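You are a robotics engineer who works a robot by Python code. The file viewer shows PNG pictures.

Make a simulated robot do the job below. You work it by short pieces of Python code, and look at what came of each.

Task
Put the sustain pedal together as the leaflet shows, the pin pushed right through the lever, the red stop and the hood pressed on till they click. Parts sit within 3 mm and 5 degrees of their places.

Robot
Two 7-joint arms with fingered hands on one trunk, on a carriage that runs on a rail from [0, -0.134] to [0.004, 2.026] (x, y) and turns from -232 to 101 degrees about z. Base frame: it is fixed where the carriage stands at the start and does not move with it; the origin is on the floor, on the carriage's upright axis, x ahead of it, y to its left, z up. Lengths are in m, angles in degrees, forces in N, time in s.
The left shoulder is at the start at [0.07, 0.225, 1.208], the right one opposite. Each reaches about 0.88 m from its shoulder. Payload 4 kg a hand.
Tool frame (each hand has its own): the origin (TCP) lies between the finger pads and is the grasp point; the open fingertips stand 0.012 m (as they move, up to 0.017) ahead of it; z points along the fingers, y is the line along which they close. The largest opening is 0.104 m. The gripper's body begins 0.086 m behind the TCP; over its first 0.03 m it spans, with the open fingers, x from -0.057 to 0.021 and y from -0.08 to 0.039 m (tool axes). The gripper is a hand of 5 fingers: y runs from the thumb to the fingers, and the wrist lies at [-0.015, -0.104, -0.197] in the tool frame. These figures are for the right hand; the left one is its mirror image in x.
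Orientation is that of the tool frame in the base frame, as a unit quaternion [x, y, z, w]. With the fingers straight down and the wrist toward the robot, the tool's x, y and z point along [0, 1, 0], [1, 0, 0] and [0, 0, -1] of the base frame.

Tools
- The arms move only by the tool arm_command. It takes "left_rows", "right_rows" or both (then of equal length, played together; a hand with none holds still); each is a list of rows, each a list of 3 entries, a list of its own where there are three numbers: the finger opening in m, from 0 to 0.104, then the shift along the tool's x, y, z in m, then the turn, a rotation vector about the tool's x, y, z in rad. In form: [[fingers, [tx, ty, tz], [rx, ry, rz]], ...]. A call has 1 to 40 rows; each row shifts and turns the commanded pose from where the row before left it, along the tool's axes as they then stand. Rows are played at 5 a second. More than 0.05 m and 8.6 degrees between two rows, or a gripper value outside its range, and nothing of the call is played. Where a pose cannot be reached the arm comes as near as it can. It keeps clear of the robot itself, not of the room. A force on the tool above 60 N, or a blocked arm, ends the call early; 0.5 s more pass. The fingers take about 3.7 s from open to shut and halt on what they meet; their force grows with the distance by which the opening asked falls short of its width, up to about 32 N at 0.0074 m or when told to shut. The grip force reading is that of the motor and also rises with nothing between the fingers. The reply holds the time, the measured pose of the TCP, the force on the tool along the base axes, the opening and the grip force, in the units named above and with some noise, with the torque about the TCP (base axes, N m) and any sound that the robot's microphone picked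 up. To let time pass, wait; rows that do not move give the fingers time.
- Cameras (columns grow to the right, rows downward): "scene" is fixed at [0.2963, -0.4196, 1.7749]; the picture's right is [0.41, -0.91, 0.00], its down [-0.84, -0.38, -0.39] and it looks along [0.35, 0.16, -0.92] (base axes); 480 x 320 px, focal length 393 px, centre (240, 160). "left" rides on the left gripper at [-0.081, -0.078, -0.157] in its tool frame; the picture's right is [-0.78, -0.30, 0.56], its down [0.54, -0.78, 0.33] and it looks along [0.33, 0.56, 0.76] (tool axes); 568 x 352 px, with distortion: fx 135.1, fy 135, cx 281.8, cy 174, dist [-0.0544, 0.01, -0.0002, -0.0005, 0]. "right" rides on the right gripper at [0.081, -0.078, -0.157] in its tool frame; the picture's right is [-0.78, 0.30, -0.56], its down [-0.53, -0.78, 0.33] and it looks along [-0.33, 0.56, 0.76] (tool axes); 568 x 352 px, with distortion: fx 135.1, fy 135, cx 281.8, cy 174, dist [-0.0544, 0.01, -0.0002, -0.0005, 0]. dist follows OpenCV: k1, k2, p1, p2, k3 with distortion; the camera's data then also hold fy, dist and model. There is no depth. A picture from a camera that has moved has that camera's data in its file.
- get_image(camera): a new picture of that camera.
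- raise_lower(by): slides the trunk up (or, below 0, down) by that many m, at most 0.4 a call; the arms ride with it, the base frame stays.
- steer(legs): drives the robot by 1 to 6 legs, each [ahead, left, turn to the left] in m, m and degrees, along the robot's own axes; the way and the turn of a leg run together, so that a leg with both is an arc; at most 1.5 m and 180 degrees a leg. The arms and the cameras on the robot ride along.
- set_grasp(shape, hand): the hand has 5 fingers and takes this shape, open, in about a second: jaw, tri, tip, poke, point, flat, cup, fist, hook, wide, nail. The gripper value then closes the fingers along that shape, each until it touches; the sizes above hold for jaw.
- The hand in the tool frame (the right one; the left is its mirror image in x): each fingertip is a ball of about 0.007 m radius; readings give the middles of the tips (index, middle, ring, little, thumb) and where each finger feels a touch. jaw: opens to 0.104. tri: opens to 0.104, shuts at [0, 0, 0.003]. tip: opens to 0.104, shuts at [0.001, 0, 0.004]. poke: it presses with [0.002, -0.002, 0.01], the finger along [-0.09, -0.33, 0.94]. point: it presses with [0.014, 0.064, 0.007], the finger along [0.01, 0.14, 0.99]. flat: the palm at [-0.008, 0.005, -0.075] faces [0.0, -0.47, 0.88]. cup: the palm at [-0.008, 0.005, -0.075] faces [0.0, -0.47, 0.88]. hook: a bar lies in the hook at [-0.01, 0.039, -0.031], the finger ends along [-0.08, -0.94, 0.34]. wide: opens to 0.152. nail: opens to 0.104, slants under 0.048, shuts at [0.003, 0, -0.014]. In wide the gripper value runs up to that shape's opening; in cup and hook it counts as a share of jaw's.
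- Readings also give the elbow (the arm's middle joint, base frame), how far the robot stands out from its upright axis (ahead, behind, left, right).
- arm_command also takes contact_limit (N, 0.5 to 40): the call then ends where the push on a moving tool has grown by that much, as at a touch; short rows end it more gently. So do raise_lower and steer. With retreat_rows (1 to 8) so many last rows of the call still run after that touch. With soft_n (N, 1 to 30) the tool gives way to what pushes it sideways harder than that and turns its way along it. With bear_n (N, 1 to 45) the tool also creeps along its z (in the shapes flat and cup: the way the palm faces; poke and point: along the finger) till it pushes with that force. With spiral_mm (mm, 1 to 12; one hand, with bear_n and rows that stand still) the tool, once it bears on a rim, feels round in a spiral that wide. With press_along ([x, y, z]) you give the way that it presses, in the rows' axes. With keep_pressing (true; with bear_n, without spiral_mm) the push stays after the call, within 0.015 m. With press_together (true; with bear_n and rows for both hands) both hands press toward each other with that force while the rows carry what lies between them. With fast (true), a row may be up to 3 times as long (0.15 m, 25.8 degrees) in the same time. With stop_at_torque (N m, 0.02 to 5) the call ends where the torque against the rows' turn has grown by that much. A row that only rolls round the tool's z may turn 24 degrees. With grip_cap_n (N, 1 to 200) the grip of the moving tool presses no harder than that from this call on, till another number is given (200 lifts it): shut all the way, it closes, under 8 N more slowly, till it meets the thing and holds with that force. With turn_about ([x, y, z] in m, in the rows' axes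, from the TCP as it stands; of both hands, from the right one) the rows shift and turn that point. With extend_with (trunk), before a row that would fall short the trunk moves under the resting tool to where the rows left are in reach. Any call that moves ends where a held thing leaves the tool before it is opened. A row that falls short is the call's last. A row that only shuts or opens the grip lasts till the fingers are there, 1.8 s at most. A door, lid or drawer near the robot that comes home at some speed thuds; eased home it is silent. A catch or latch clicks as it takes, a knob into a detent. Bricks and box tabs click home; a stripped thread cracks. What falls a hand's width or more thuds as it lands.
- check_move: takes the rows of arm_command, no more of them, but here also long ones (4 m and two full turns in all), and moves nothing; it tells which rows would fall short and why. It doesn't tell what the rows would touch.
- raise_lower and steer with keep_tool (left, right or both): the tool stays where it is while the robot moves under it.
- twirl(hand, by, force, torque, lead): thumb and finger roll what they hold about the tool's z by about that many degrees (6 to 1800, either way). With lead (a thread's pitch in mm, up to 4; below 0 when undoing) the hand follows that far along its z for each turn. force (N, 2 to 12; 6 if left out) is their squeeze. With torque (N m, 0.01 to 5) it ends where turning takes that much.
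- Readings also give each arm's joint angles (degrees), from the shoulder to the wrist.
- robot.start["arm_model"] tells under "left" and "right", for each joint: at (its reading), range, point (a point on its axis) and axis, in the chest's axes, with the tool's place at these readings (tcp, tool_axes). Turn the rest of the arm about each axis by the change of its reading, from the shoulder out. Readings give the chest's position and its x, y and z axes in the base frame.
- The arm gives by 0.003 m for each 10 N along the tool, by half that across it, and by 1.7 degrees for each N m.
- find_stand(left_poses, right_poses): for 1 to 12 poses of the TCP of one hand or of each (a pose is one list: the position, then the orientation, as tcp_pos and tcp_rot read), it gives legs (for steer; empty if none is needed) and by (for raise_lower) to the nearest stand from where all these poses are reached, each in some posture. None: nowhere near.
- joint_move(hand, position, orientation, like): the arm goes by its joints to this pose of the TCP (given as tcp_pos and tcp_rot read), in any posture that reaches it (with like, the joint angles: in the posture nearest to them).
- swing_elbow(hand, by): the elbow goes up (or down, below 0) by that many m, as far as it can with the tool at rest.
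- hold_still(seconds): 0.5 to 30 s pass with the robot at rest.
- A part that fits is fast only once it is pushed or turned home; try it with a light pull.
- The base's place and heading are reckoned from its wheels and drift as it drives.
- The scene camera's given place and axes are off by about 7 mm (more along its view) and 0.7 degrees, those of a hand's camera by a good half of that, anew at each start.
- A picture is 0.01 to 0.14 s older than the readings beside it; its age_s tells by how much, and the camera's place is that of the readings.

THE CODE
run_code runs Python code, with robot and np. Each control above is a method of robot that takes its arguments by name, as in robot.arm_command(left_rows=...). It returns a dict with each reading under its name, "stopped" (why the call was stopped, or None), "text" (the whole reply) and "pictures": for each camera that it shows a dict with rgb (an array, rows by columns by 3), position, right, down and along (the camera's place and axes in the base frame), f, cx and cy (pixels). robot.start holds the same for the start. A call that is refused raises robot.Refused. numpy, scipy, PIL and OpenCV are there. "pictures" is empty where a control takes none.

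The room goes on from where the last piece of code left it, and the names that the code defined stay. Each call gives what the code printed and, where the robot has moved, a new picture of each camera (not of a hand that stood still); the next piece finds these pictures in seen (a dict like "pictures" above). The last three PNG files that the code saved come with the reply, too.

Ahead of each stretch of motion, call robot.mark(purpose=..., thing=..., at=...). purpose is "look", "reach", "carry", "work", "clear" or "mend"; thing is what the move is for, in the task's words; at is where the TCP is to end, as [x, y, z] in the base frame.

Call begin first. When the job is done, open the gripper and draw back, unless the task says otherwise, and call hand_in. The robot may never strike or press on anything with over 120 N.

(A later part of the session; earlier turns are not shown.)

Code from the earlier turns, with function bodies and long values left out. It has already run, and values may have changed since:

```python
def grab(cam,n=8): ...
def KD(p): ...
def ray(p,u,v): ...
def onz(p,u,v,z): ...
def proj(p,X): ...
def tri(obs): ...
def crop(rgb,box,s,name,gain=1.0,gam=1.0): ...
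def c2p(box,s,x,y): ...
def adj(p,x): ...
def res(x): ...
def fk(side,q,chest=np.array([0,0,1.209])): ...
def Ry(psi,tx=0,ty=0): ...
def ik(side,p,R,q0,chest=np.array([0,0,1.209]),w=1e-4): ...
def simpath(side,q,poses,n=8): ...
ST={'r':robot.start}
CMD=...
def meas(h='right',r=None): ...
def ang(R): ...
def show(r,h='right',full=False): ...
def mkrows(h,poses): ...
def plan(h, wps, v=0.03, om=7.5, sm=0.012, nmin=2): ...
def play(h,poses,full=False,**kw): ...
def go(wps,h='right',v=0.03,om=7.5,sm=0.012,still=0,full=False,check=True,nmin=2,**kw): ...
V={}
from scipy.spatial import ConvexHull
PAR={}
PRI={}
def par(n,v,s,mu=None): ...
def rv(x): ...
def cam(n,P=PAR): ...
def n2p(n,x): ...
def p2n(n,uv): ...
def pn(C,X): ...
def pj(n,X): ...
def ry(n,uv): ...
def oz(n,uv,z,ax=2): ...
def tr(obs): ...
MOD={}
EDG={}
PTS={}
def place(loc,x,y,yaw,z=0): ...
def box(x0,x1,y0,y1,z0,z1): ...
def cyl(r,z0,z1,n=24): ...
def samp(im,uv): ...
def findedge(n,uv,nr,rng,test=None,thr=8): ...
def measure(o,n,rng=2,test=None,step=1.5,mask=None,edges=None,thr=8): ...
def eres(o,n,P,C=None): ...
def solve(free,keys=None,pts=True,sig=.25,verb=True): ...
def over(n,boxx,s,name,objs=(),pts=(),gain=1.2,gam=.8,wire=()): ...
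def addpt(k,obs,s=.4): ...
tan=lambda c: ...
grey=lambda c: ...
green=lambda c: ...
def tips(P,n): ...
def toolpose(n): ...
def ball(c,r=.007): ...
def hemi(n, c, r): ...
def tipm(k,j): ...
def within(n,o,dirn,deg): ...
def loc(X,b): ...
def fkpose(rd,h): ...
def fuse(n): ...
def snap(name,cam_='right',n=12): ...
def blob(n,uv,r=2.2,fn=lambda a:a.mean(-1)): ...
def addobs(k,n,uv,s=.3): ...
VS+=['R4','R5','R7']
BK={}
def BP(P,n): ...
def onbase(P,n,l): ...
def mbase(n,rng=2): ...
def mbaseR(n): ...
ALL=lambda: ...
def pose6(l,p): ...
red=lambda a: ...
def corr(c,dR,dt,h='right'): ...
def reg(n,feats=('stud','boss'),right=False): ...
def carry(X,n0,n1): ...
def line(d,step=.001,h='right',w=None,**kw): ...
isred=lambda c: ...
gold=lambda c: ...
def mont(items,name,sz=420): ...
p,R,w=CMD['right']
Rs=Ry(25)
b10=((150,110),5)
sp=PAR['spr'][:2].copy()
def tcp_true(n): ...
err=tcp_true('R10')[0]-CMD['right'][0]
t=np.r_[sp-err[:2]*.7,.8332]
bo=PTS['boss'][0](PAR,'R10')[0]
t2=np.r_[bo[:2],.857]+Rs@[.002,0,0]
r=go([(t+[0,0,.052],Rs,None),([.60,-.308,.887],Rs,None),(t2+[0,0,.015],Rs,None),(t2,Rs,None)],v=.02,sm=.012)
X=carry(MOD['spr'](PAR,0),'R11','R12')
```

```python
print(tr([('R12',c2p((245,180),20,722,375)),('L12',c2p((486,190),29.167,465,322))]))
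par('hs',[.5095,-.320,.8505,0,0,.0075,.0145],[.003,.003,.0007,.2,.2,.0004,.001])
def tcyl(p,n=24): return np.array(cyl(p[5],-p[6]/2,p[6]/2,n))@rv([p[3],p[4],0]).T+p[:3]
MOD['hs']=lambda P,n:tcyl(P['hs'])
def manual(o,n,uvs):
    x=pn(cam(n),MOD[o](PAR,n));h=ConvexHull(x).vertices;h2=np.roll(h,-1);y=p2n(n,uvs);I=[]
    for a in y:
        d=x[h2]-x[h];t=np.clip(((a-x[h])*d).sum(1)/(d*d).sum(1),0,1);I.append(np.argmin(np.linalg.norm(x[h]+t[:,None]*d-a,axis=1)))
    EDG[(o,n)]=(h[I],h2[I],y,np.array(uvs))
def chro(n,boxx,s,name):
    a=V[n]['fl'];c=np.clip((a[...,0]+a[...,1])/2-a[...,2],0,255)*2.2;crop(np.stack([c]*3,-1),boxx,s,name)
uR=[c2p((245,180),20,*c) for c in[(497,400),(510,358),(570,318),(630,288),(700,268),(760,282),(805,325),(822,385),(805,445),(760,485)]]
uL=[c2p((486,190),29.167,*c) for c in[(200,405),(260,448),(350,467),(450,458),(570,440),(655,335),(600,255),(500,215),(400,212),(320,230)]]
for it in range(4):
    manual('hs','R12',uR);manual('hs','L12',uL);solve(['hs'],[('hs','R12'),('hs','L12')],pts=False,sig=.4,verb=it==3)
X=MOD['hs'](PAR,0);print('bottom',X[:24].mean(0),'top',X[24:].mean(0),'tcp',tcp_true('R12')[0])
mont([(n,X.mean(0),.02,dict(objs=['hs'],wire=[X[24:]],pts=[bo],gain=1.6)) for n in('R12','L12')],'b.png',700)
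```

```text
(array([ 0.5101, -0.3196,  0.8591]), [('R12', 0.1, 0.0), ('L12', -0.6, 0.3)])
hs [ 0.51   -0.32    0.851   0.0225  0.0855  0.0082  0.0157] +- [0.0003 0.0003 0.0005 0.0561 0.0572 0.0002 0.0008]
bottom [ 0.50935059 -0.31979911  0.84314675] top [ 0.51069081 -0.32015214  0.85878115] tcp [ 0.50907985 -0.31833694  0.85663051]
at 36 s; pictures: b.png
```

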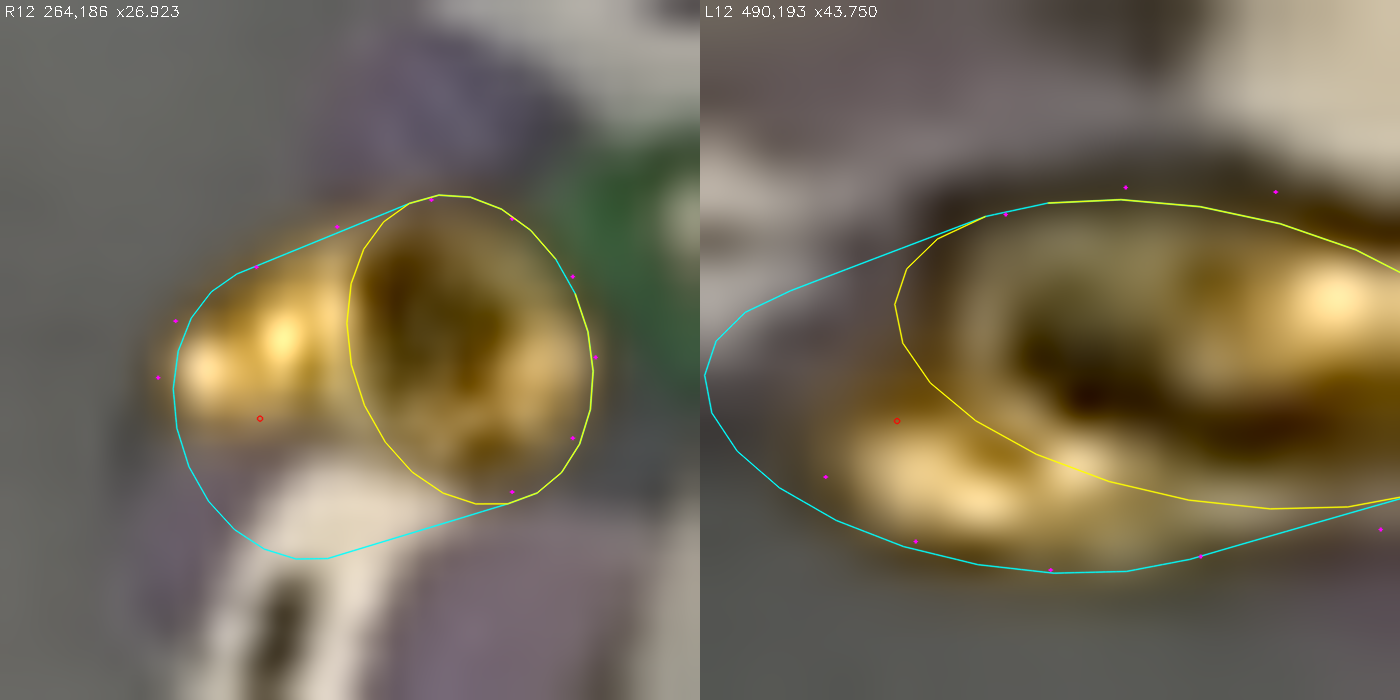

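```python
p,R,w=CMD['right']
r=play('right',[(p+[.0006,0,-.002],R,0.)]+[(p+[.0006,0,-z],R,0.) for z in np.arange(.0035,.0111,.0015)],contact_limit=2.2)
snap('R13');reg('R13',feats=('stud',))
X=carry(MOD['hs'](PAR,0),'R12','R13');print(X[:24].mean(0))
mont([('R13',X.mean(0),.025,dict(objs=[X],pts=[bo],gain=1.6))],'b.png',700)
```

```text
t 38.0 stop None pos [ 0.5097 -0.3187  0.8478] zyx [24.91 -0.13 -0.22] F [-0.4, -0.3, -0.3] T [-0.01, 0.02, 0.0] w 0.0085 ff 2.5 elb [0.1135, -0.4548, 1.0511]
    right_touch: [[-0.0009, 0.0074, 0.0041], -, -, -, [-0.0013, -0.0081, 0.0027]]
    right joints allow a turn about the tool's z of: [250.0, -170.0]
    stops so far: 1
R13 [ 0.0001  0.0003 -0.0008  0.0004  0.001   0.0007]
[ 0.51036262 -0.31922432  0.83282136]
at 38 s; pictures: scene, right, b.png
```

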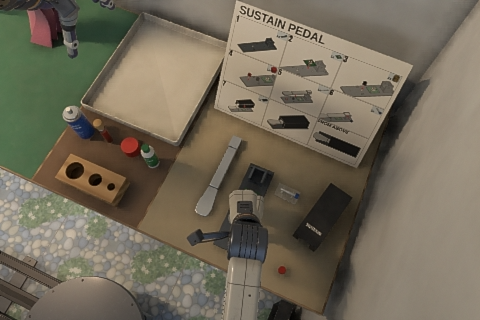

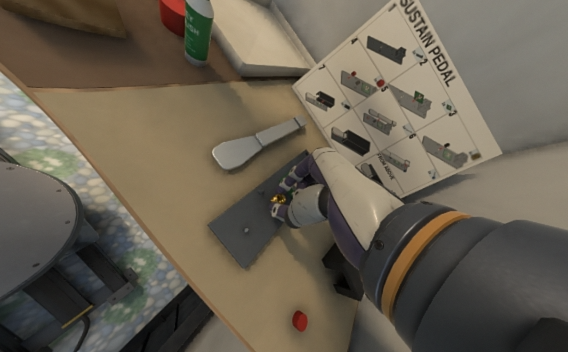

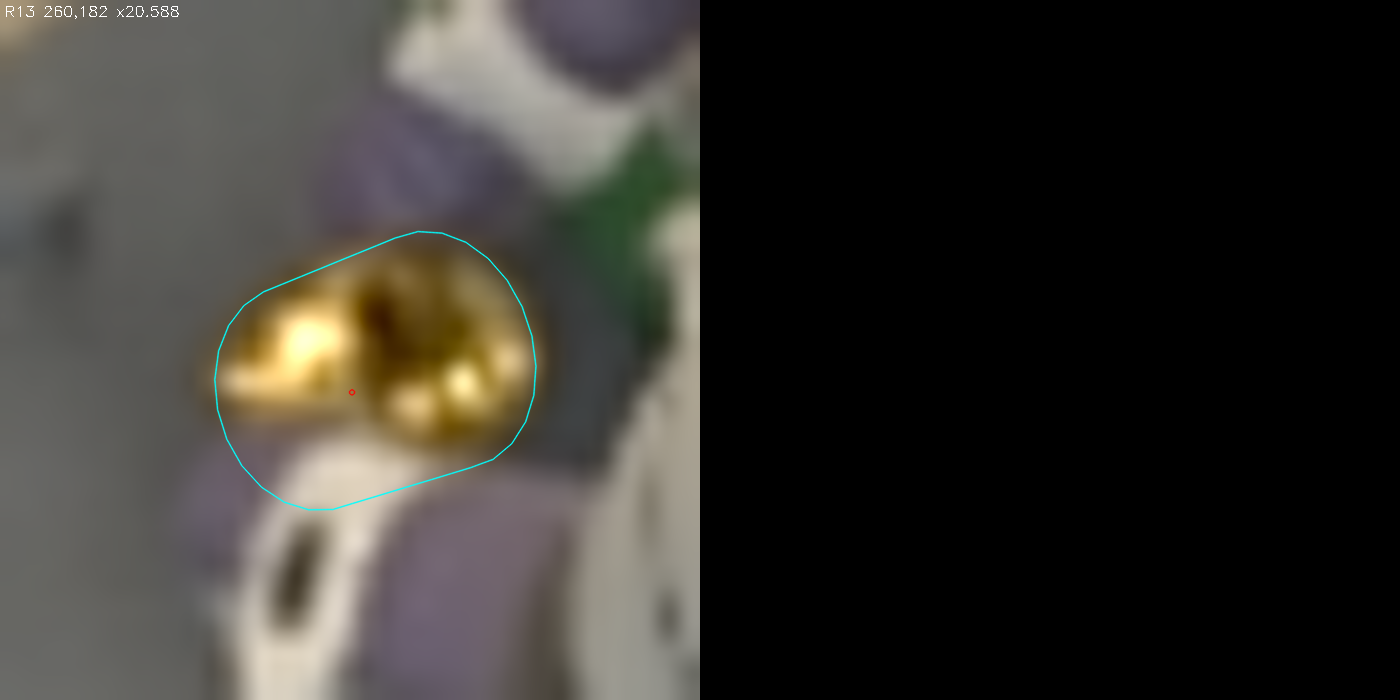

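```python
r=line([-.0003,-.0003,-.0066],.0015,contact_limit=2.5)
p,R,w=CMD['right'];print(p)
assert p[2]<.842
robot.mark(purpose='clear',thing='spring',at=[p[0],p[1],.87])
r=play('right',[(p,R,.027)])
rd_=PAR['red'][:2].copy();Rr=Ry(12)
robot.mark(purpose='reach',thing='red stop',at=[rd_[0],rd_[1],.832])
r=go([(p+[0,0,.036],R,None),([rd_[0],rd_[1],.876],Rr,None),([rd_[0],rd_[1],.848],Rr,None)],v=.02,sm=.012)
snap('R14');snap('L14','left');snap('S14','scene')
reg('R14',feats=('stud',),right=True);print('err',(tcp_true('R14')[0]-CMD['right'][0]).round(4))
over('R14',(140,40,340,240),6,'a.png',['red','base'],gain=1.5)
Xs=onbase(PAR,'R14',np.array(cyl(.008,.006,.021))+[PAR['feat'][2],0,0])
mont([(n,Xs.mean(0),.02,dict(objs=[Xs],gain=1.6)) for n in('R14','L14','S14')],'b.png')
```

```text
t 39.2 stop None pos [ 0.5096 -0.3178  0.8407] zyx [24.91 -0.13 -0.22] F [-0.4, 0.1, 1.7] T [0.02, -0.08, 0.0] w 0.0084 ff 3.1 elb [0.1093, -0.4493, 1.0484]
    right_touch: [[0.0007, 0.0094, 0.0061], -, -, -, [-0.0011, -0.0082, 0.0038]]
    right joints allow a turn about the tool's z of: [110.0, -170.0]
    stops so far: 1
[ 0.50966555 -0.31839565  0.8394    ]
t 40.5 stop None pos [ 0.51   -0.3191  0.84  ] zyx [24.91 -0.13 -0.22] F [-0.3, -0.3, -0.2] T [-0.01, 0.02, 0.01] w 0.0328 ff 6.1 elb [0.1067, -0.4499, 1.0465]
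    left_mean force: [0.03, 0.26, -0.08]
    right_mean force: [-0.36, -0.06, 1.07]
    right joints allow a turn about the tool's z of: [110.0, -170.0]
    stops so far: 1
t 43.8 stop None pos [ 0.4349 -0.4622  0.8481] zyx [12.02 -0.06  0.25] F [0.2, -0.3, 0.0] T [0.0, 0.0, -0.02] w 0.0289 ff 0.1 elb [0.0208, -0.472, 1.0942]
    right joints allow a turn about the tool's z of: [170.0, -160.0]
    stops so far: 1
R14 [ 0.0007 -0.0002  0.0006  0.0006 -0.     -0.0008]
err [ 0.     -0.0006  0.0008]
at 44 s; pictures: scene, right, a.png, b.png
```

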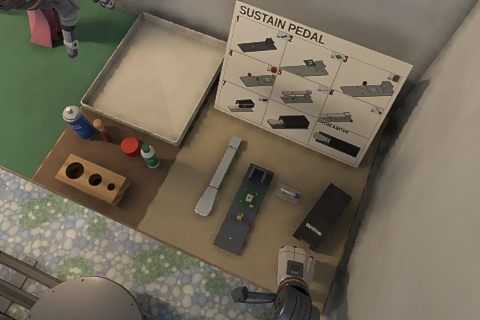

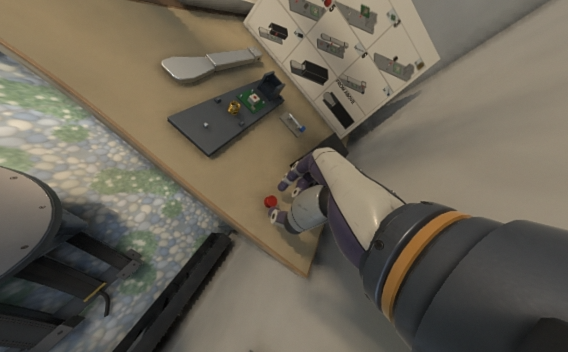

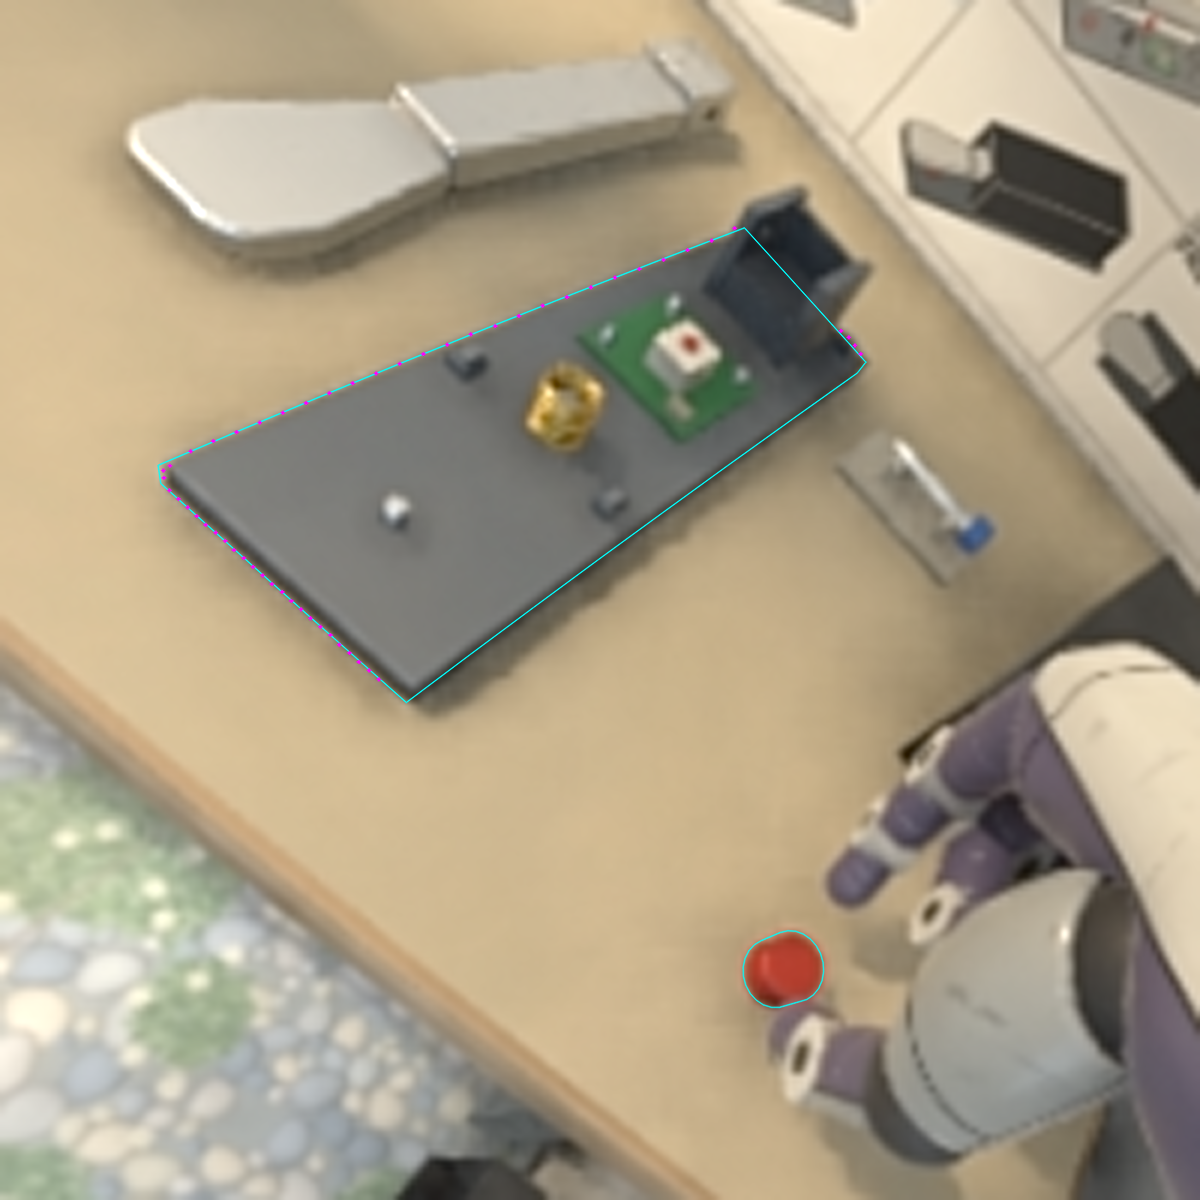

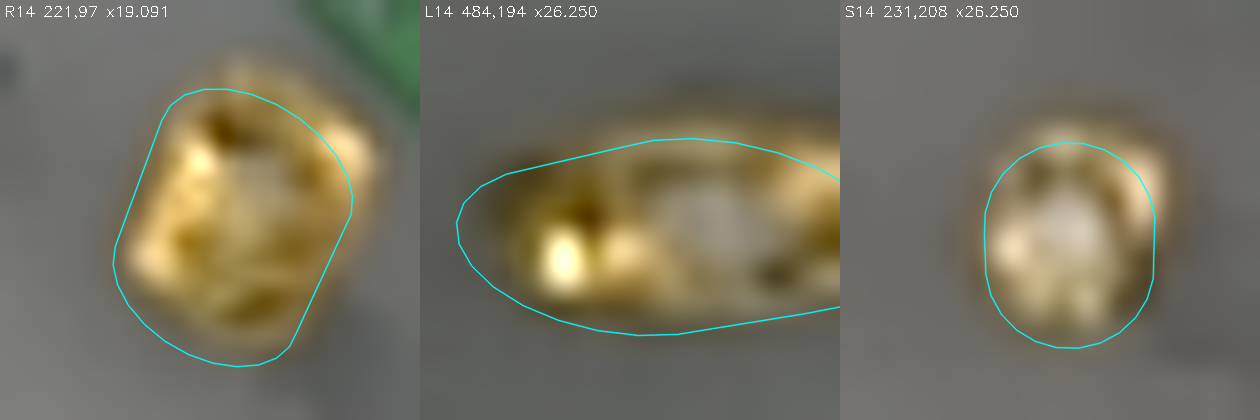

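```python
measure('red','R14',2,lambda a,b:isred(a) and tan(b),step=1)
PRI['red']=(PAR['red'].copy(),np.array([.003,.003,.0002,.0002]));solve(['red'],[('red','R14')],pts=False)
print(ST['r']['right_fingertips'])
err=tcp_true('R14')[0]-CMD['right'][0]
t=np.r_[PAR['red'][:2]-err[:2]*.8,.836]
r=go([(t,Rr,None)],v=.006)
r=line([0,0,-.007],.001,contact_limit=2.5)
p,R,w=CMD['right'];print(p)
r=play('right',[(p,R,0.)]*2,grip_cap_n=12);print(r['right_fingertips'])
snap('R15');mont([('R15',MOD['red'](PAR,0).mean(0),.03,dict(objs=['red'],gain=1.5))],'a.png',700)
```

```text
red [ 0.4359 -0.4628  0.0088  0.0102] +- [0.0001 0.0001 0.0001 0.0002]
[[-0.0001, 0.0202, 0.0041], [-0.0097, -0.0042, -0.0468], [-0.0254, -0.0075, -0.0548], [-0.0361, -0.0087, -0.0619], [-0.0004, -0.0208, 0.002]]
t 45.0 stop None pos [ 0.4365 -0.4624  0.8358] zyx [12.09  0.02  0.16] F [0.1, -0.2, 0.3] T [0.02, 0.01, -0.01] w 0.0289 ff 0.1 elb [0.0244, -0.4696, 1.0894]
    right joints allow a turn about the tool's z of: [170.0, -160.0]
    stops so far: 1
t 47.1 stop stopped in row 7 (right hand): the force on the tool changed by as much as was asked; the commanded pose now lies on the row's line, as far along as the tool got pos [ 0.4354 -0.4626  0.8321] zyx [12.02 -0.06  0.25] F [-1.0, -1.2, 1.8] T [0.02, -0.05, -0.02] w 0.0247 ff 0.1 elb [0.0237, -0.4696, 1.0902]
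    right_touch: [[0.003, 0.0218, 0.0128], -, -, -, -]
    right joints allow a turn about the tool's z of: [120.0, -160.0]
    stops so far: 1
    stopped in row 7 (right hand): the force on the tool changed by as much as was asked; the commanded pose now lies on the row's line, as far along as the tool got
[ 0.43585679 -0.46233269  0.8325913 ]
t 48.6 stop None pos [ 0.4356 -0.4623  0.832 ] zyx [12.02 -0.14  0.18] F [1.7, 0.7, 2.5] T [-0.01, -0.05, -0.02] w 0.0127 ff 11.8 elb [0.0237, -0.4696, 1.0902]
    left_mean force: [0.04, -0.19, 0.11]
    right_mean force: [0.71, 0.28, 2.31]
    right_touch: [[0.0005, 0.0106, 0.0062], -, -, -, [-0.0005, -0.0089, 0.0025]]
    right joints allow a turn about the tool's z of: [120.0, -160.0]
    stops so far: 1
[[-0.0001, 0.0124, 0.004], [-0.0076, -0.0032, -0.0545], [-0.025, -0.0066, -0.0624], [-0.0357, -0.0081, -0.0674], [0.0004, -0.014, 0.0032]]
at 49 s; pictures: scene, right, a.png
```

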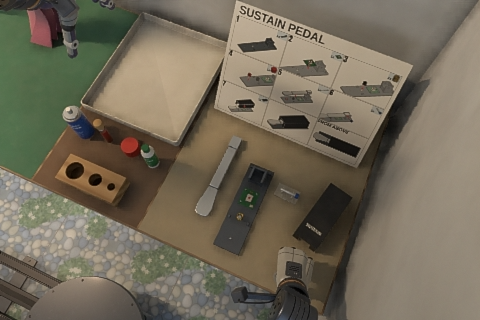

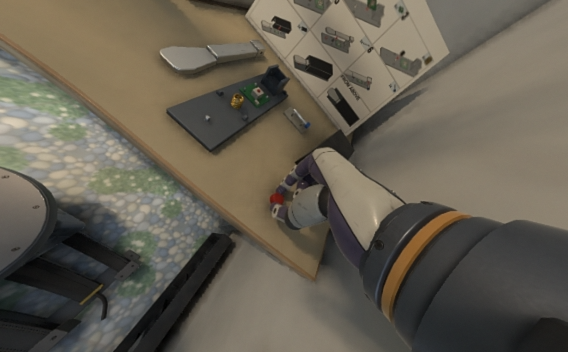

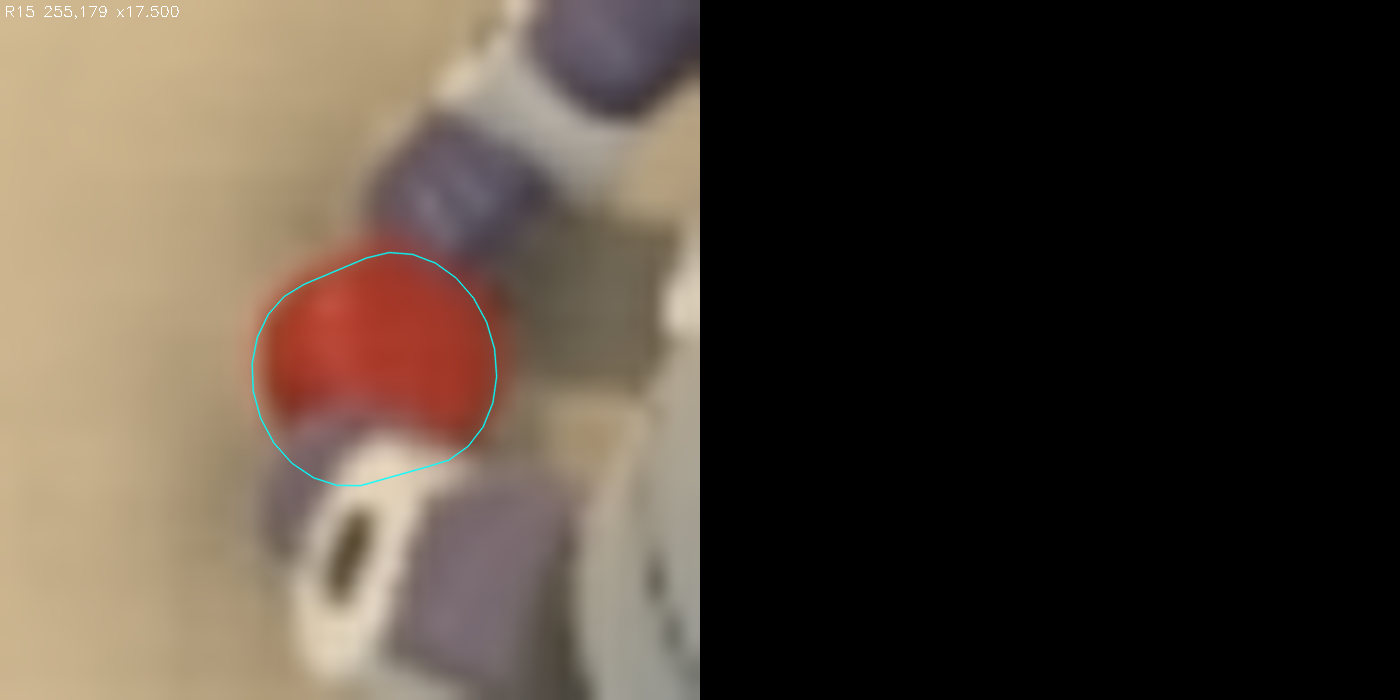

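```python
st=PTS['stud'][0](PAR,'R14')[0];print(st)
t2=np.r_[st[:2],.850]-Rr@[0,.001,0]
robot.mark(purpose='carry',thing='red stop',at=[t2[0],t2[1],.838])
r=go([(p+[0,0,.03],Rr,None),(t2+[0,0,.012],Rr,None),(t2,Rr,None)],v=.02,sm=.01)
print(r['right_fingertips'])
snap('R16');snap('L16','left');snap('S16','scene')
reg('R16',feats=());reg('L16',feats=());reg('R15',feats=('stud',),right=True)
print('err',(tcp_true('R16')[0]-CMD['right'][0]).round(4))
X=carry(MOD['red'](PAR,0),'R15','R16');print(X.mean(0))
par('hr',np.r_[X.mean(0),0,0,.0089,.0102],[.003,.003,.0006,.08,.08,.0001,.0002]);MOD['hr']=lambda P,n:tcyl(P['hr'])
for it in range(3):
    for n in('R16','L16'):measure('hr',n,2.5,lambda a,b:isred(a) and abs(b[1]-b[2])<5 and b[0]<1.25*b[1] and 45<b.mean()<120,step=1)
    solve(['hr'],[('hr','R16'),('hr','L16')],pts=False,verb=it==2)
X=MOD['hr'](PAR,0);print('bottom',X[:24].mean(0),'top',X[24:].mean(0),'tcp',tcp_true('R16')[0])
mont([(n,X.mean(0),.035,dict(objs=['hr','base'],wire=[X[24:]],pts=[st],gain=1.6)) for n in('R16','L16')],'b.png',700)
```

```text
[ 0.45310724 -0.31997223  0.83302889]
t 51.5 stop None pos [ 0.4516 -0.3207  0.8477] zyx [12.02  0.02  0.16] F [-0.5, 0.2, 0.0] T [0.02, -0.01, 0.0] w 0.0126 ff 11.9 elb [0.0552, -0.4693, 1.0807]
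    right_touch: [[0.0014, 0.0092, 0.0031], -, -, -, [0.0003, -0.009, 0.0027]]
    right joints allow a turn about the tool's z of: [80.0, -190.0]
    stops so far: 1
[[0.0015, 0.0128, 0.0036], [-0.0078, -0.0026, -0.0585], [-0.0252, -0.0041, -0.0654], [-0.0376, -0.005, -0.0713], [0.0004, -0.014, 0.0032]]
R16 [ 0.0005 -0.0006 -0.0004 -0.0006  0.0009  0.0006]
L16 [-0.0001  0.0001  0.0002 -0.0001  0.0005 -0.0003]
R15 [ 0.0004 -0.0001  0.0002  0.0005  0.0011 -0.0008]
err [ 0.0003 -0.0011 -0.002 ]
[ 0.45190185 -0.32142693  0.84020319]
hr [ 0.453  -0.3213  0.8403  0.0097 -0.0047  0.0089  0.0102] +- [0.0004 0.0003 0.0006 0.0559 0.0749 0.0001 0.0002]
bottom [ 0.45300944 -0.32126789  0.83522341] top [ 0.45296167 -0.32136722  0.84543486] tcp [ 0.45239666 -0.32126051  0.84800414]
at 52 s; pictures: scene, right, b.png
```

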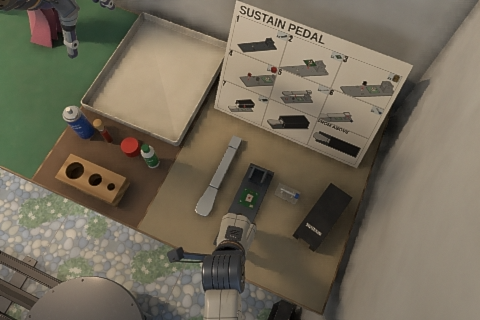

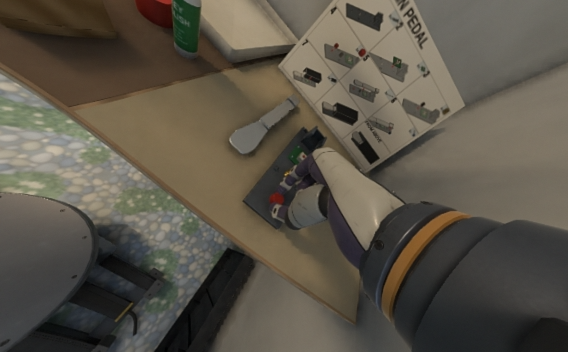

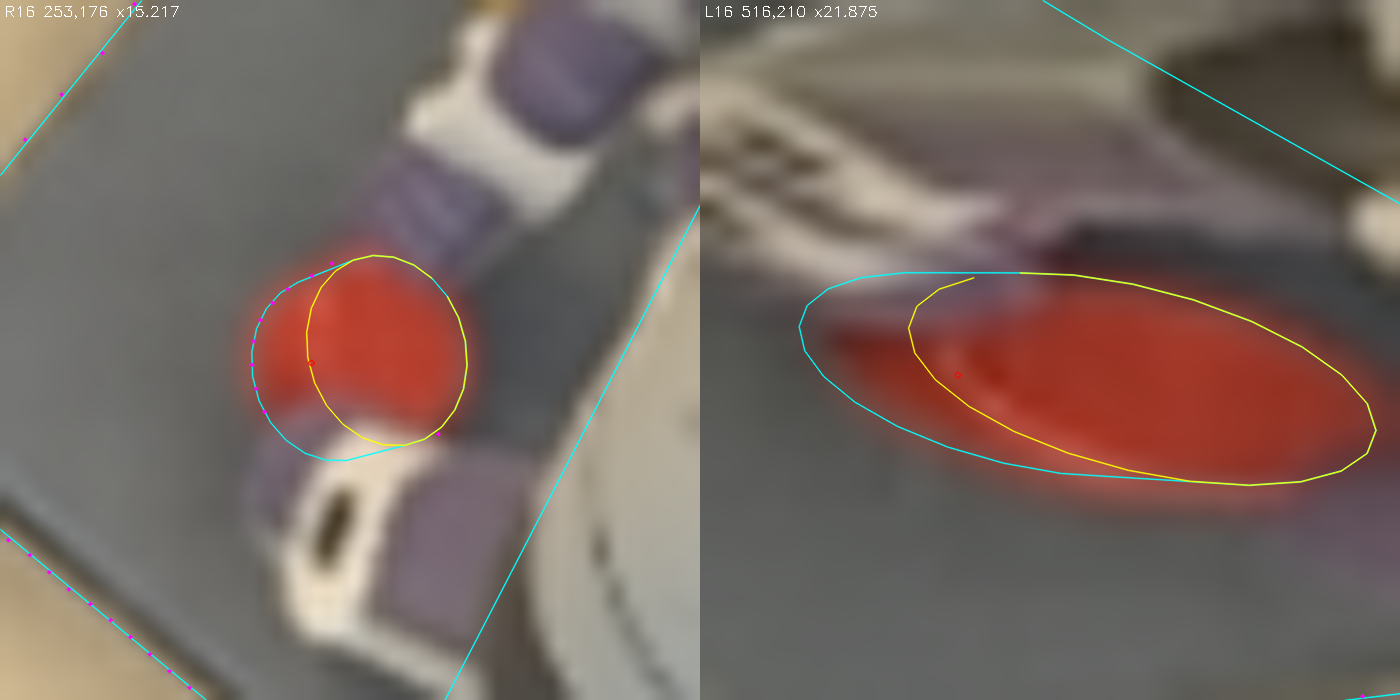

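```python
PRI['hr'][1][5]=.0004
def mR(uv):
    c=(uv-[253,176]+.5)*15.217;return (c[0]<345 and c[1]<405) or (c[0]>440 and 305<c[1]<420)
def mL(uv):
    c=(uv-[516,210]+.5)*21.875+[700,0];return (c[1]>370 and c[0]<1270) or (c[0]>1100 and c[1]<400)
for it in range(3):
    for n,m in(('R16',mR),('L16',mL)):measure('hr',n,2.5,None,step=1,mask=m)
    solve(['hr'],[('hr','R16'),('hr','L16')],pts=False,verb=it==2)
X=MOD['hr'](PAR,0);print('bottom',X[:24].mean(0),'top',X[24:].mean(0))
mont([(n,X.mean(0),.035,dict(objs=['hr','base'],wire=[X[24:]],pts=[st],gain=1.6)) for n in('R16','L16')],'b.png',700)
reg('L14',feats=());print('left cam stud residual',blob('L14',pj('L14',st)[0],5)-pj('L14',st)[0])
```

```text
hr [ 0.4521 -0.3213  0.8415  0.0221  0.0231  0.0091  0.0101] +- [0.0002 0.0002 0.0004 0.0554 0.0582 0.0001 0.0002]
bottom [ 0.45197819 -0.3212247   0.83646316] top [ 0.45221183 -0.32144788  0.84656077]
L14 [-0.0001  0.      0.0002 -0.0002  0.0005 -0.0001]
left cam stud residual [ 1.97684809 -0.08841734]
at 52 s; pictures: b.png
```

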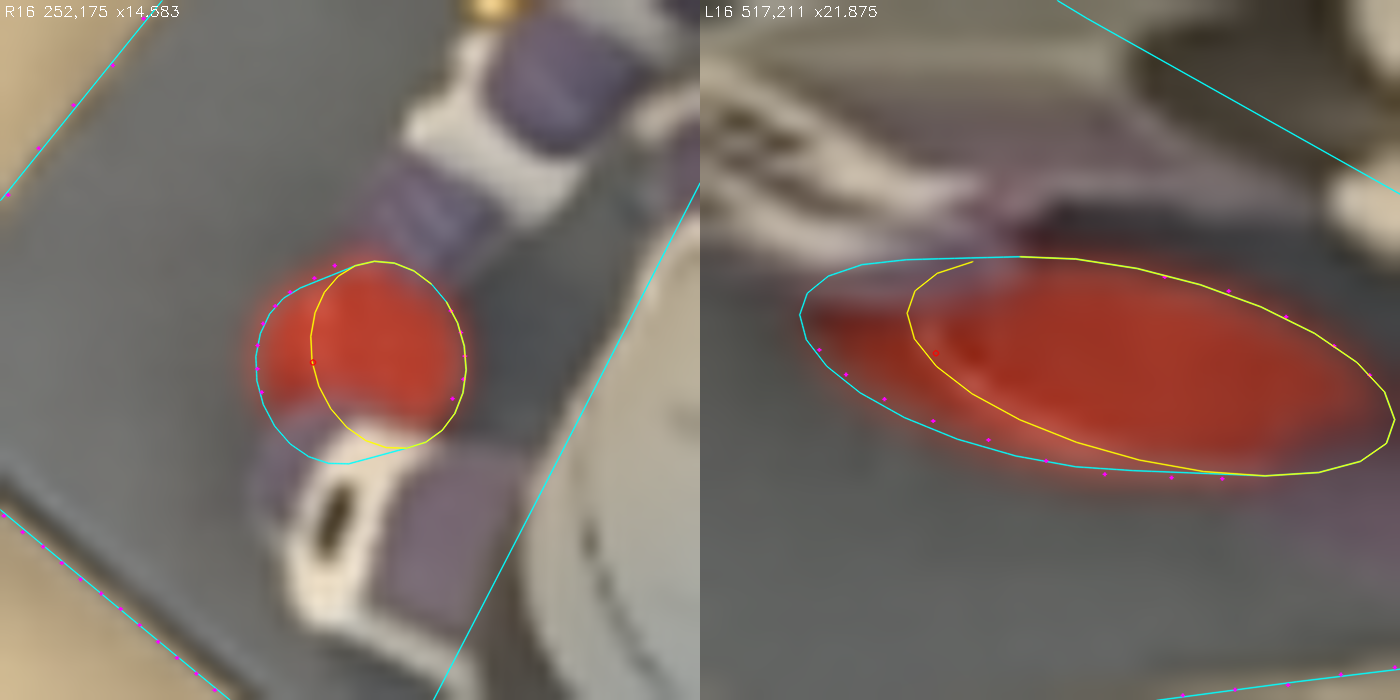

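```python
p,R,w=CMD['right'];d=np.array([.0007,.0012,0])
r=play('right',[(p+d,R,0.)]+[(p+d+[0,0,-z],R,0.) for z in np.arange(.001,.0131,.001)],contact_limit=4)
m=(meas()[0]+fkpose(r,'right')[0])/2
if r['stopped']:CMD['right']=[np.r_[(p+d)[:2],m[2]],R,0.]
snap('R17');reg('R17',feats=())
X=carry(MOD['hr'](PAR,0),'R16','R17');print(X[:24].mean(0),tcp_true('R17')[0])
mont([('R17',X.mean(0),.03,dict(objs=[X,'base'],pts=[st],gain=1.6))],'b.png',700)
```

```text
t 54.0 stop stopped in row 10 (right hand): the force on the tool changed by as much as was asked; the commanded pose now lies on the row's line, as far along as the tool got pos [ 0.4531 -0.3194  0.8436] zyx [12.02 -0.06  0.25] F [0.0, -0.5, 2.2] T [0.03, -0.01, -0.02] w 0.0111 ff 12.0 elb [0.0531, -0.4681, 1.076]
    right_touch: [[0.0003, 0.0088, 0.0045], -, -, -, [0.0014, -0.0094, 0.003]]
    right joints allow a turn about the tool's z of: [130.0, -190.0]
    stops so far: 1
    stopped in row 10 (right hand): the force on the tool changed by as much as was asked; the commanded pose now lies on the row's line, as far along as the tool got
R17 [ 0.0006 -0.0002 -0.0004 -0.0002  0.0006  0.0007]
[ 0.45323409 -0.31972348  0.83251882] [ 0.45363413 -0.31976884  0.84406055]
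at 54 s; pictures: scene, right, b.png
```

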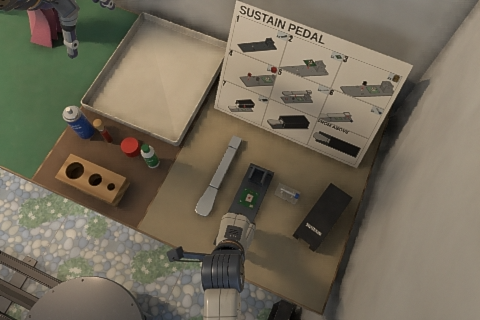

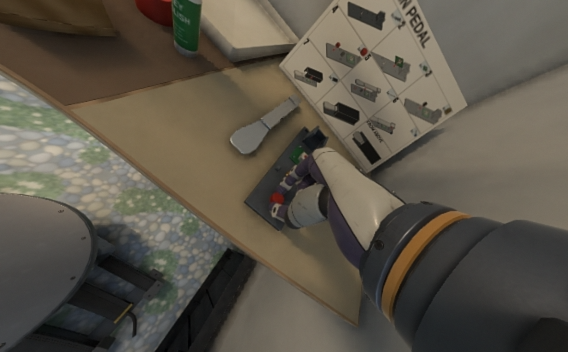

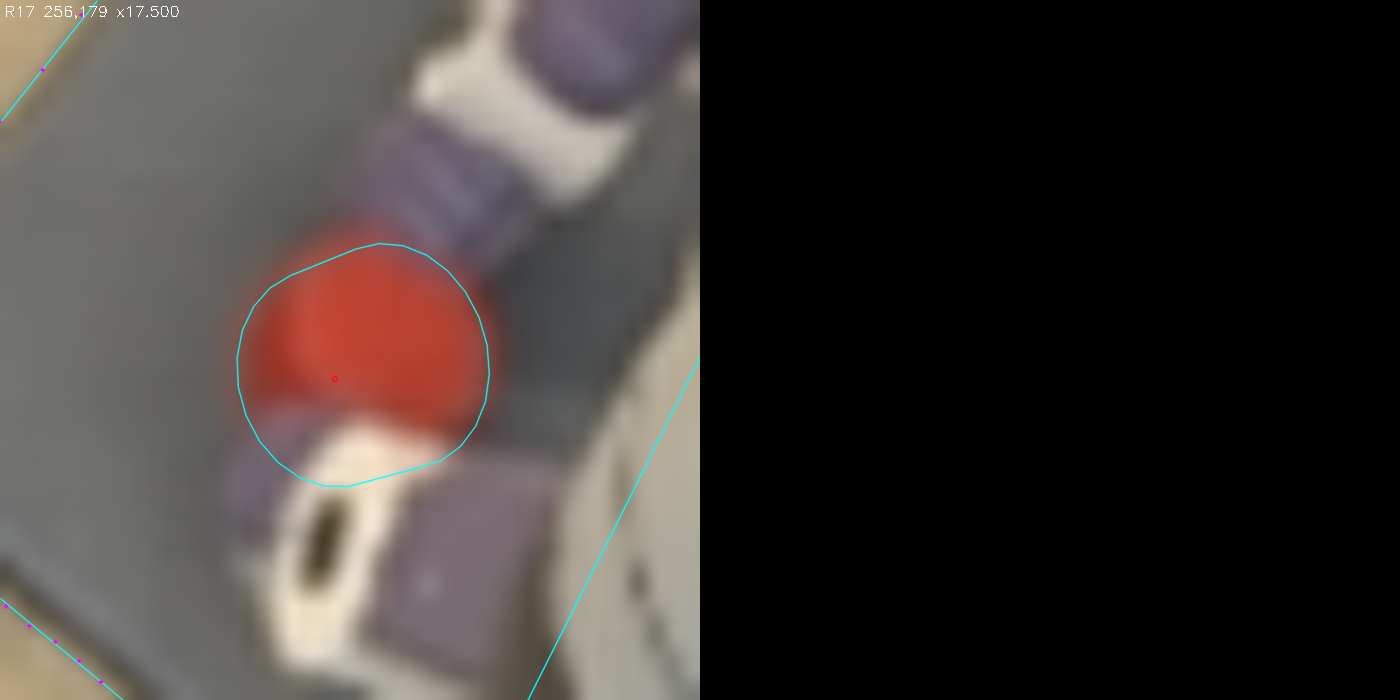

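```python
p,R,w=CMD['right']
robot.mark(purpose='work',thing='red stop',at=[p[0],p[1],.838])
r=play('right',[(p,R,0.)]*10,grip_cap_n=20,bear_n=16,spiral_mm=2)
print(r['right_fingertips'])
snap('R18');reg('R18',feats=());snap('L18','left');reg('L18',feats=())
X=carry(MOD['hr'](PAR,0),'R16','R18');print(X[:24].mean(0),tcp_true('R18')[0])
Xh=onbase(PAR,'R18',np.array(cyl(.009,.0062,.0163))+[PAR['feat'][0],0,0])
mont([(n,X.mean(0),.035,dict(objs=[Xh,'base'],gain=1.6)) for n in('R18','L18')],'b.png',700)
```

```text
t 62.2 stop stopped in row 10 (right hand): it sank and bears again, or is held from two sides; the commanded pose is now the measured one pos [ 0.4528 -0.3193  0.8399] zyx [12.18 -0.15  1.65] F [-3.0, 0.3, 2.9] T [0.01, -0.03, -0.02] w 0.0088 ff 20.2 elb [0.0531, -0.4681, 1.076]
    left_mean force: [0.01, -0.05, 0.05]
    right_mean force: [-1.09, -2.0, 5.63]
    right_touch: [[0.0009, 0.008, 0.005], -, -, -, [0.0004, -0.0111, 0.0036]]
    right joints allow a turn about the tool's z of: [90.0, -190.0]
    the right tool went since the first touch: [0.0007, -0.0001, -0.0002]
    heard: snap
    stops so far: 1
    stopped in row 10 (right hand): it sank and bears again, or is held from two sides; the commanded pose is now the measured one
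[[0.001, 0.0109, 0.0037], [-0.0078, -0.0026, -0.0585], [-0.0252, -0.0041, -0.0654], [-0.0376, -0.005, -0.0713], [0.0005, -0.0147, 0.0039]]
R18 [ 0.0007 -0.0011 -0.0003 -0.0013  0.0008  0.0017]
L18 [ 0.     -0.0007  0.0004 -0.0029  0.0004  0.0011]
[ 0.45406164 -0.32024288  0.82844903] [ 0.45442204 -0.32054504  0.83998842]
at 62 s; pictures: scene, right, b.png
```

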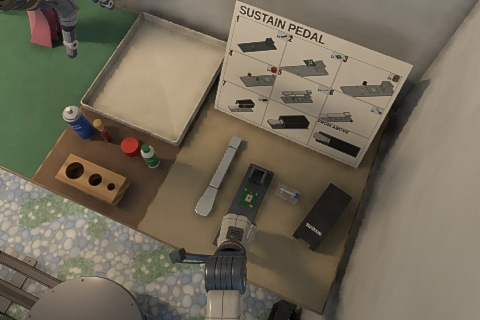

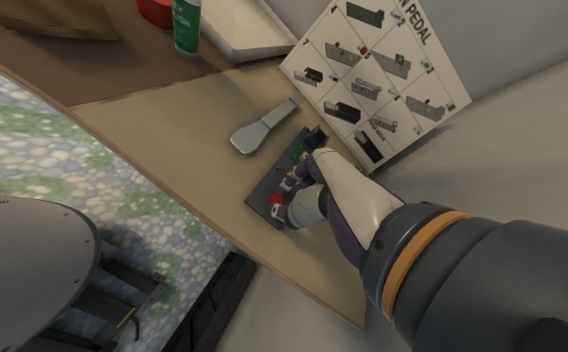

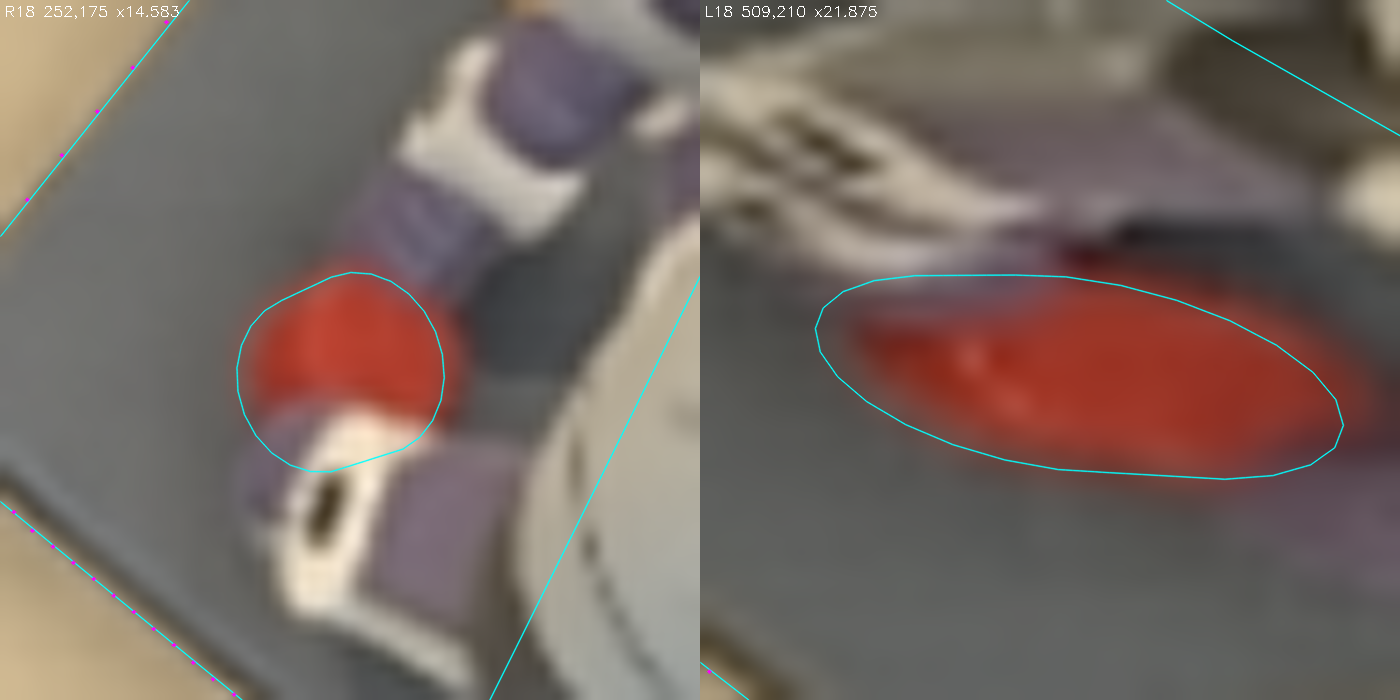

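```python
snap('S18','scene');cam('S18');VS.append('S18')
def newbase(k,views,init=None,right=()):
    par(k,PAR['base'][:3] if init is None else init,[.005,.005,.05])
    for n in views:
        cam(n);BK[n]=k;PAR['v_'+n][:]=0
        if n not in VS:VS.append(n)
    for it in range(3):
        for n in views:
            mbase(n,3 if it==0 else 1.5)
            if n in right and it:mbaseR(n)
        solve([k]+['v_'+n for n in views],[(o,n) for n in views for o in('base','baseR')],pts=False,verb=it==2)
    print({n:PAR['v_'+n].round(4) for n in views})
PRI['v_S18'][1][:]=1e-4
newbase('b18',['R18','L18','S18']);print(PAR['base'])
Xh=onbase(PAR,'R18',np.array(cyl(.009,.0062,.0163))+[PAR['feat'][0],0,0]);print(Xh.mean(0))
par('hr2',np.r_[Xh.mean(0),0,0,.009,.0101],[.002,.002,.003,.08,.08,.0002,.0002]);MOD['hr2']=lambda P,n:tcyl(P['hr2'])
def mR(uv):
    c=(uv-[252,175]+.5)*14.583;return (c[0]<335 and c[1]<400) or (c[0]>430 and 305<c[1]<415)
def mL(uv):
    c=(uv-[509,210]+.5)*21.875+[700,0];return (c[1]>360 and c[0]<1240) or (c[0]>1120 and c[1]<410)
for it in range(3):
    for n,m in(('R18',mR),('L18',mL)):measure('hr2',n,2.5,None,step=1,mask=m)
    solve(['hr2'],[('hr2','R18'),('hr2','L18')],pts=False,verb=it==2)
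X=MOD['hr2'](PAR,0)
mont([(n,X.mean(0),.035,dict(objs=['hr2','base'],wire=[X[24:]],gain=1.6)) for n in('R18','L18')],'b.png',700)
```

```text
b18 [ 0.5412 -0.3191 -0.0063] +- [0.0002 0.0002 0.0012]
{'R18': array([ 0.0005, -0.0001, -0.0003, -0.    ,  0.0006,  0.0005]), 'L18': array([-0.    , -0.0004,  0.0004, -0.0019,  0.0001, -0.0002]), 'S18': array([-0.,  0., -0.,  0.,  0.,  0.])}
[ 0.54147752 -0.31987324  0.00112026  0.23255516  0.0672488   0.00626292  0.006     ]
[ 0.45282163 -0.31851056  0.83114617]
hr2 [ 0.4533 -0.3194  0.8329 -0.0368 -0.0664  0.0091  0.0101] +- [0.0002 0.0003 0.0006 0.0513 0.0562 0.0001 0.0002]
at 62 s; pictures: b.png
```

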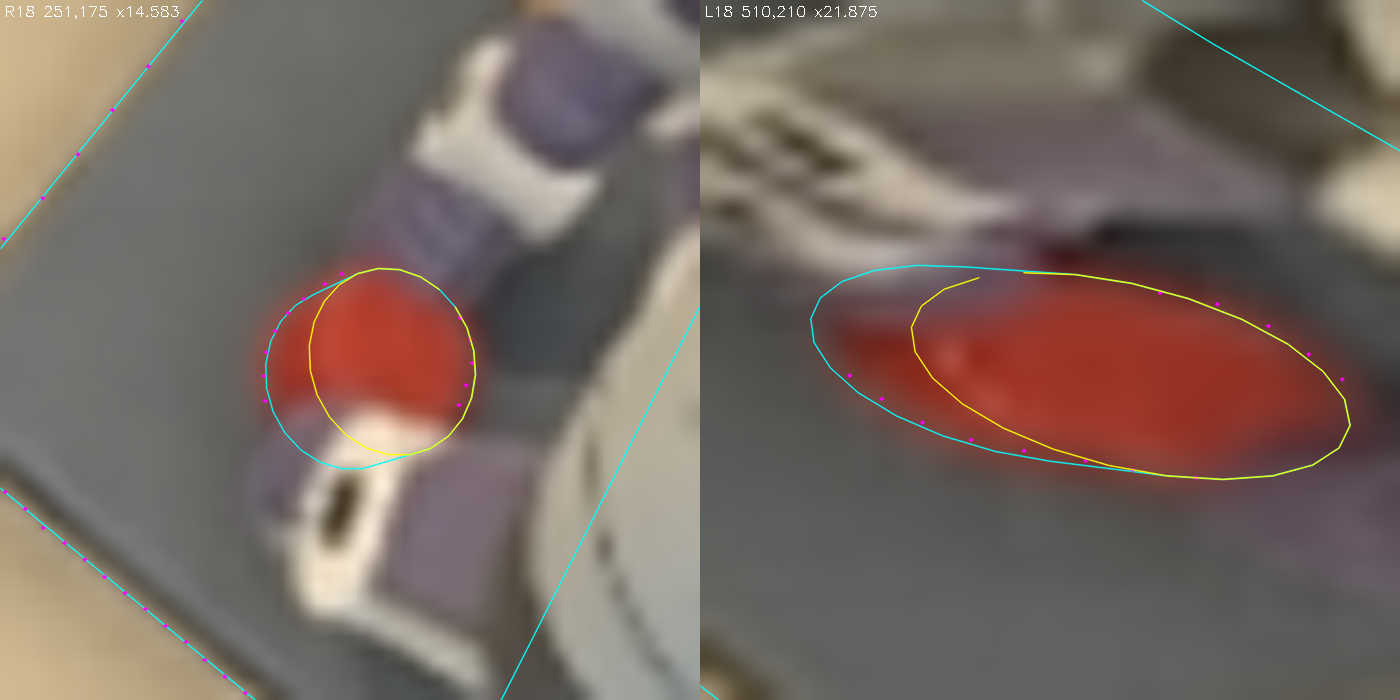

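```python
p,R,w=CMD['right'];p0=p.copy()
robot.mark(purpose='work',thing='red stop',at=(p+[0,0,.004]).tolist())
r=play('right',[(p+[-.0005,0,.002],R,0.)]+[(p+[-.0005,0,.004],R,0.)]*4)
snap('R19')
a=V['R18']['fl'];b=V['R19']['fl']
crop(np.hstack([a[160:240,235:305],b[160:240,235:305],np.abs(a-b)[160:240,235:305]*4]),(0,0,210,80),7,'a.png',1.4,.8)
```

```text
t 63.5 stop None pos [ 0.4548 -0.3202  0.8417] zyx [12.18 -0.08  1.56] F [-1.7, -0.3, -2.7] T [0.0, -0.03, -0.03] w 0.0087 ff 20.1 elb [0.0554, -0.467, 1.0795]
    left_mean force: [0.0, 0.03, -0.14]
    right_mean force: [-0.97, 0.12, -2.68]
    right_touch: [[0.0013, 0.0077, 0.0038], -, -, -, [0.0013, -0.0098, 0.0028]]
    right joints allow a turn about the tool's z of: [90.0, -190.0]
    stops so far: 1
at 64 s; pictures: scene, a.png
```

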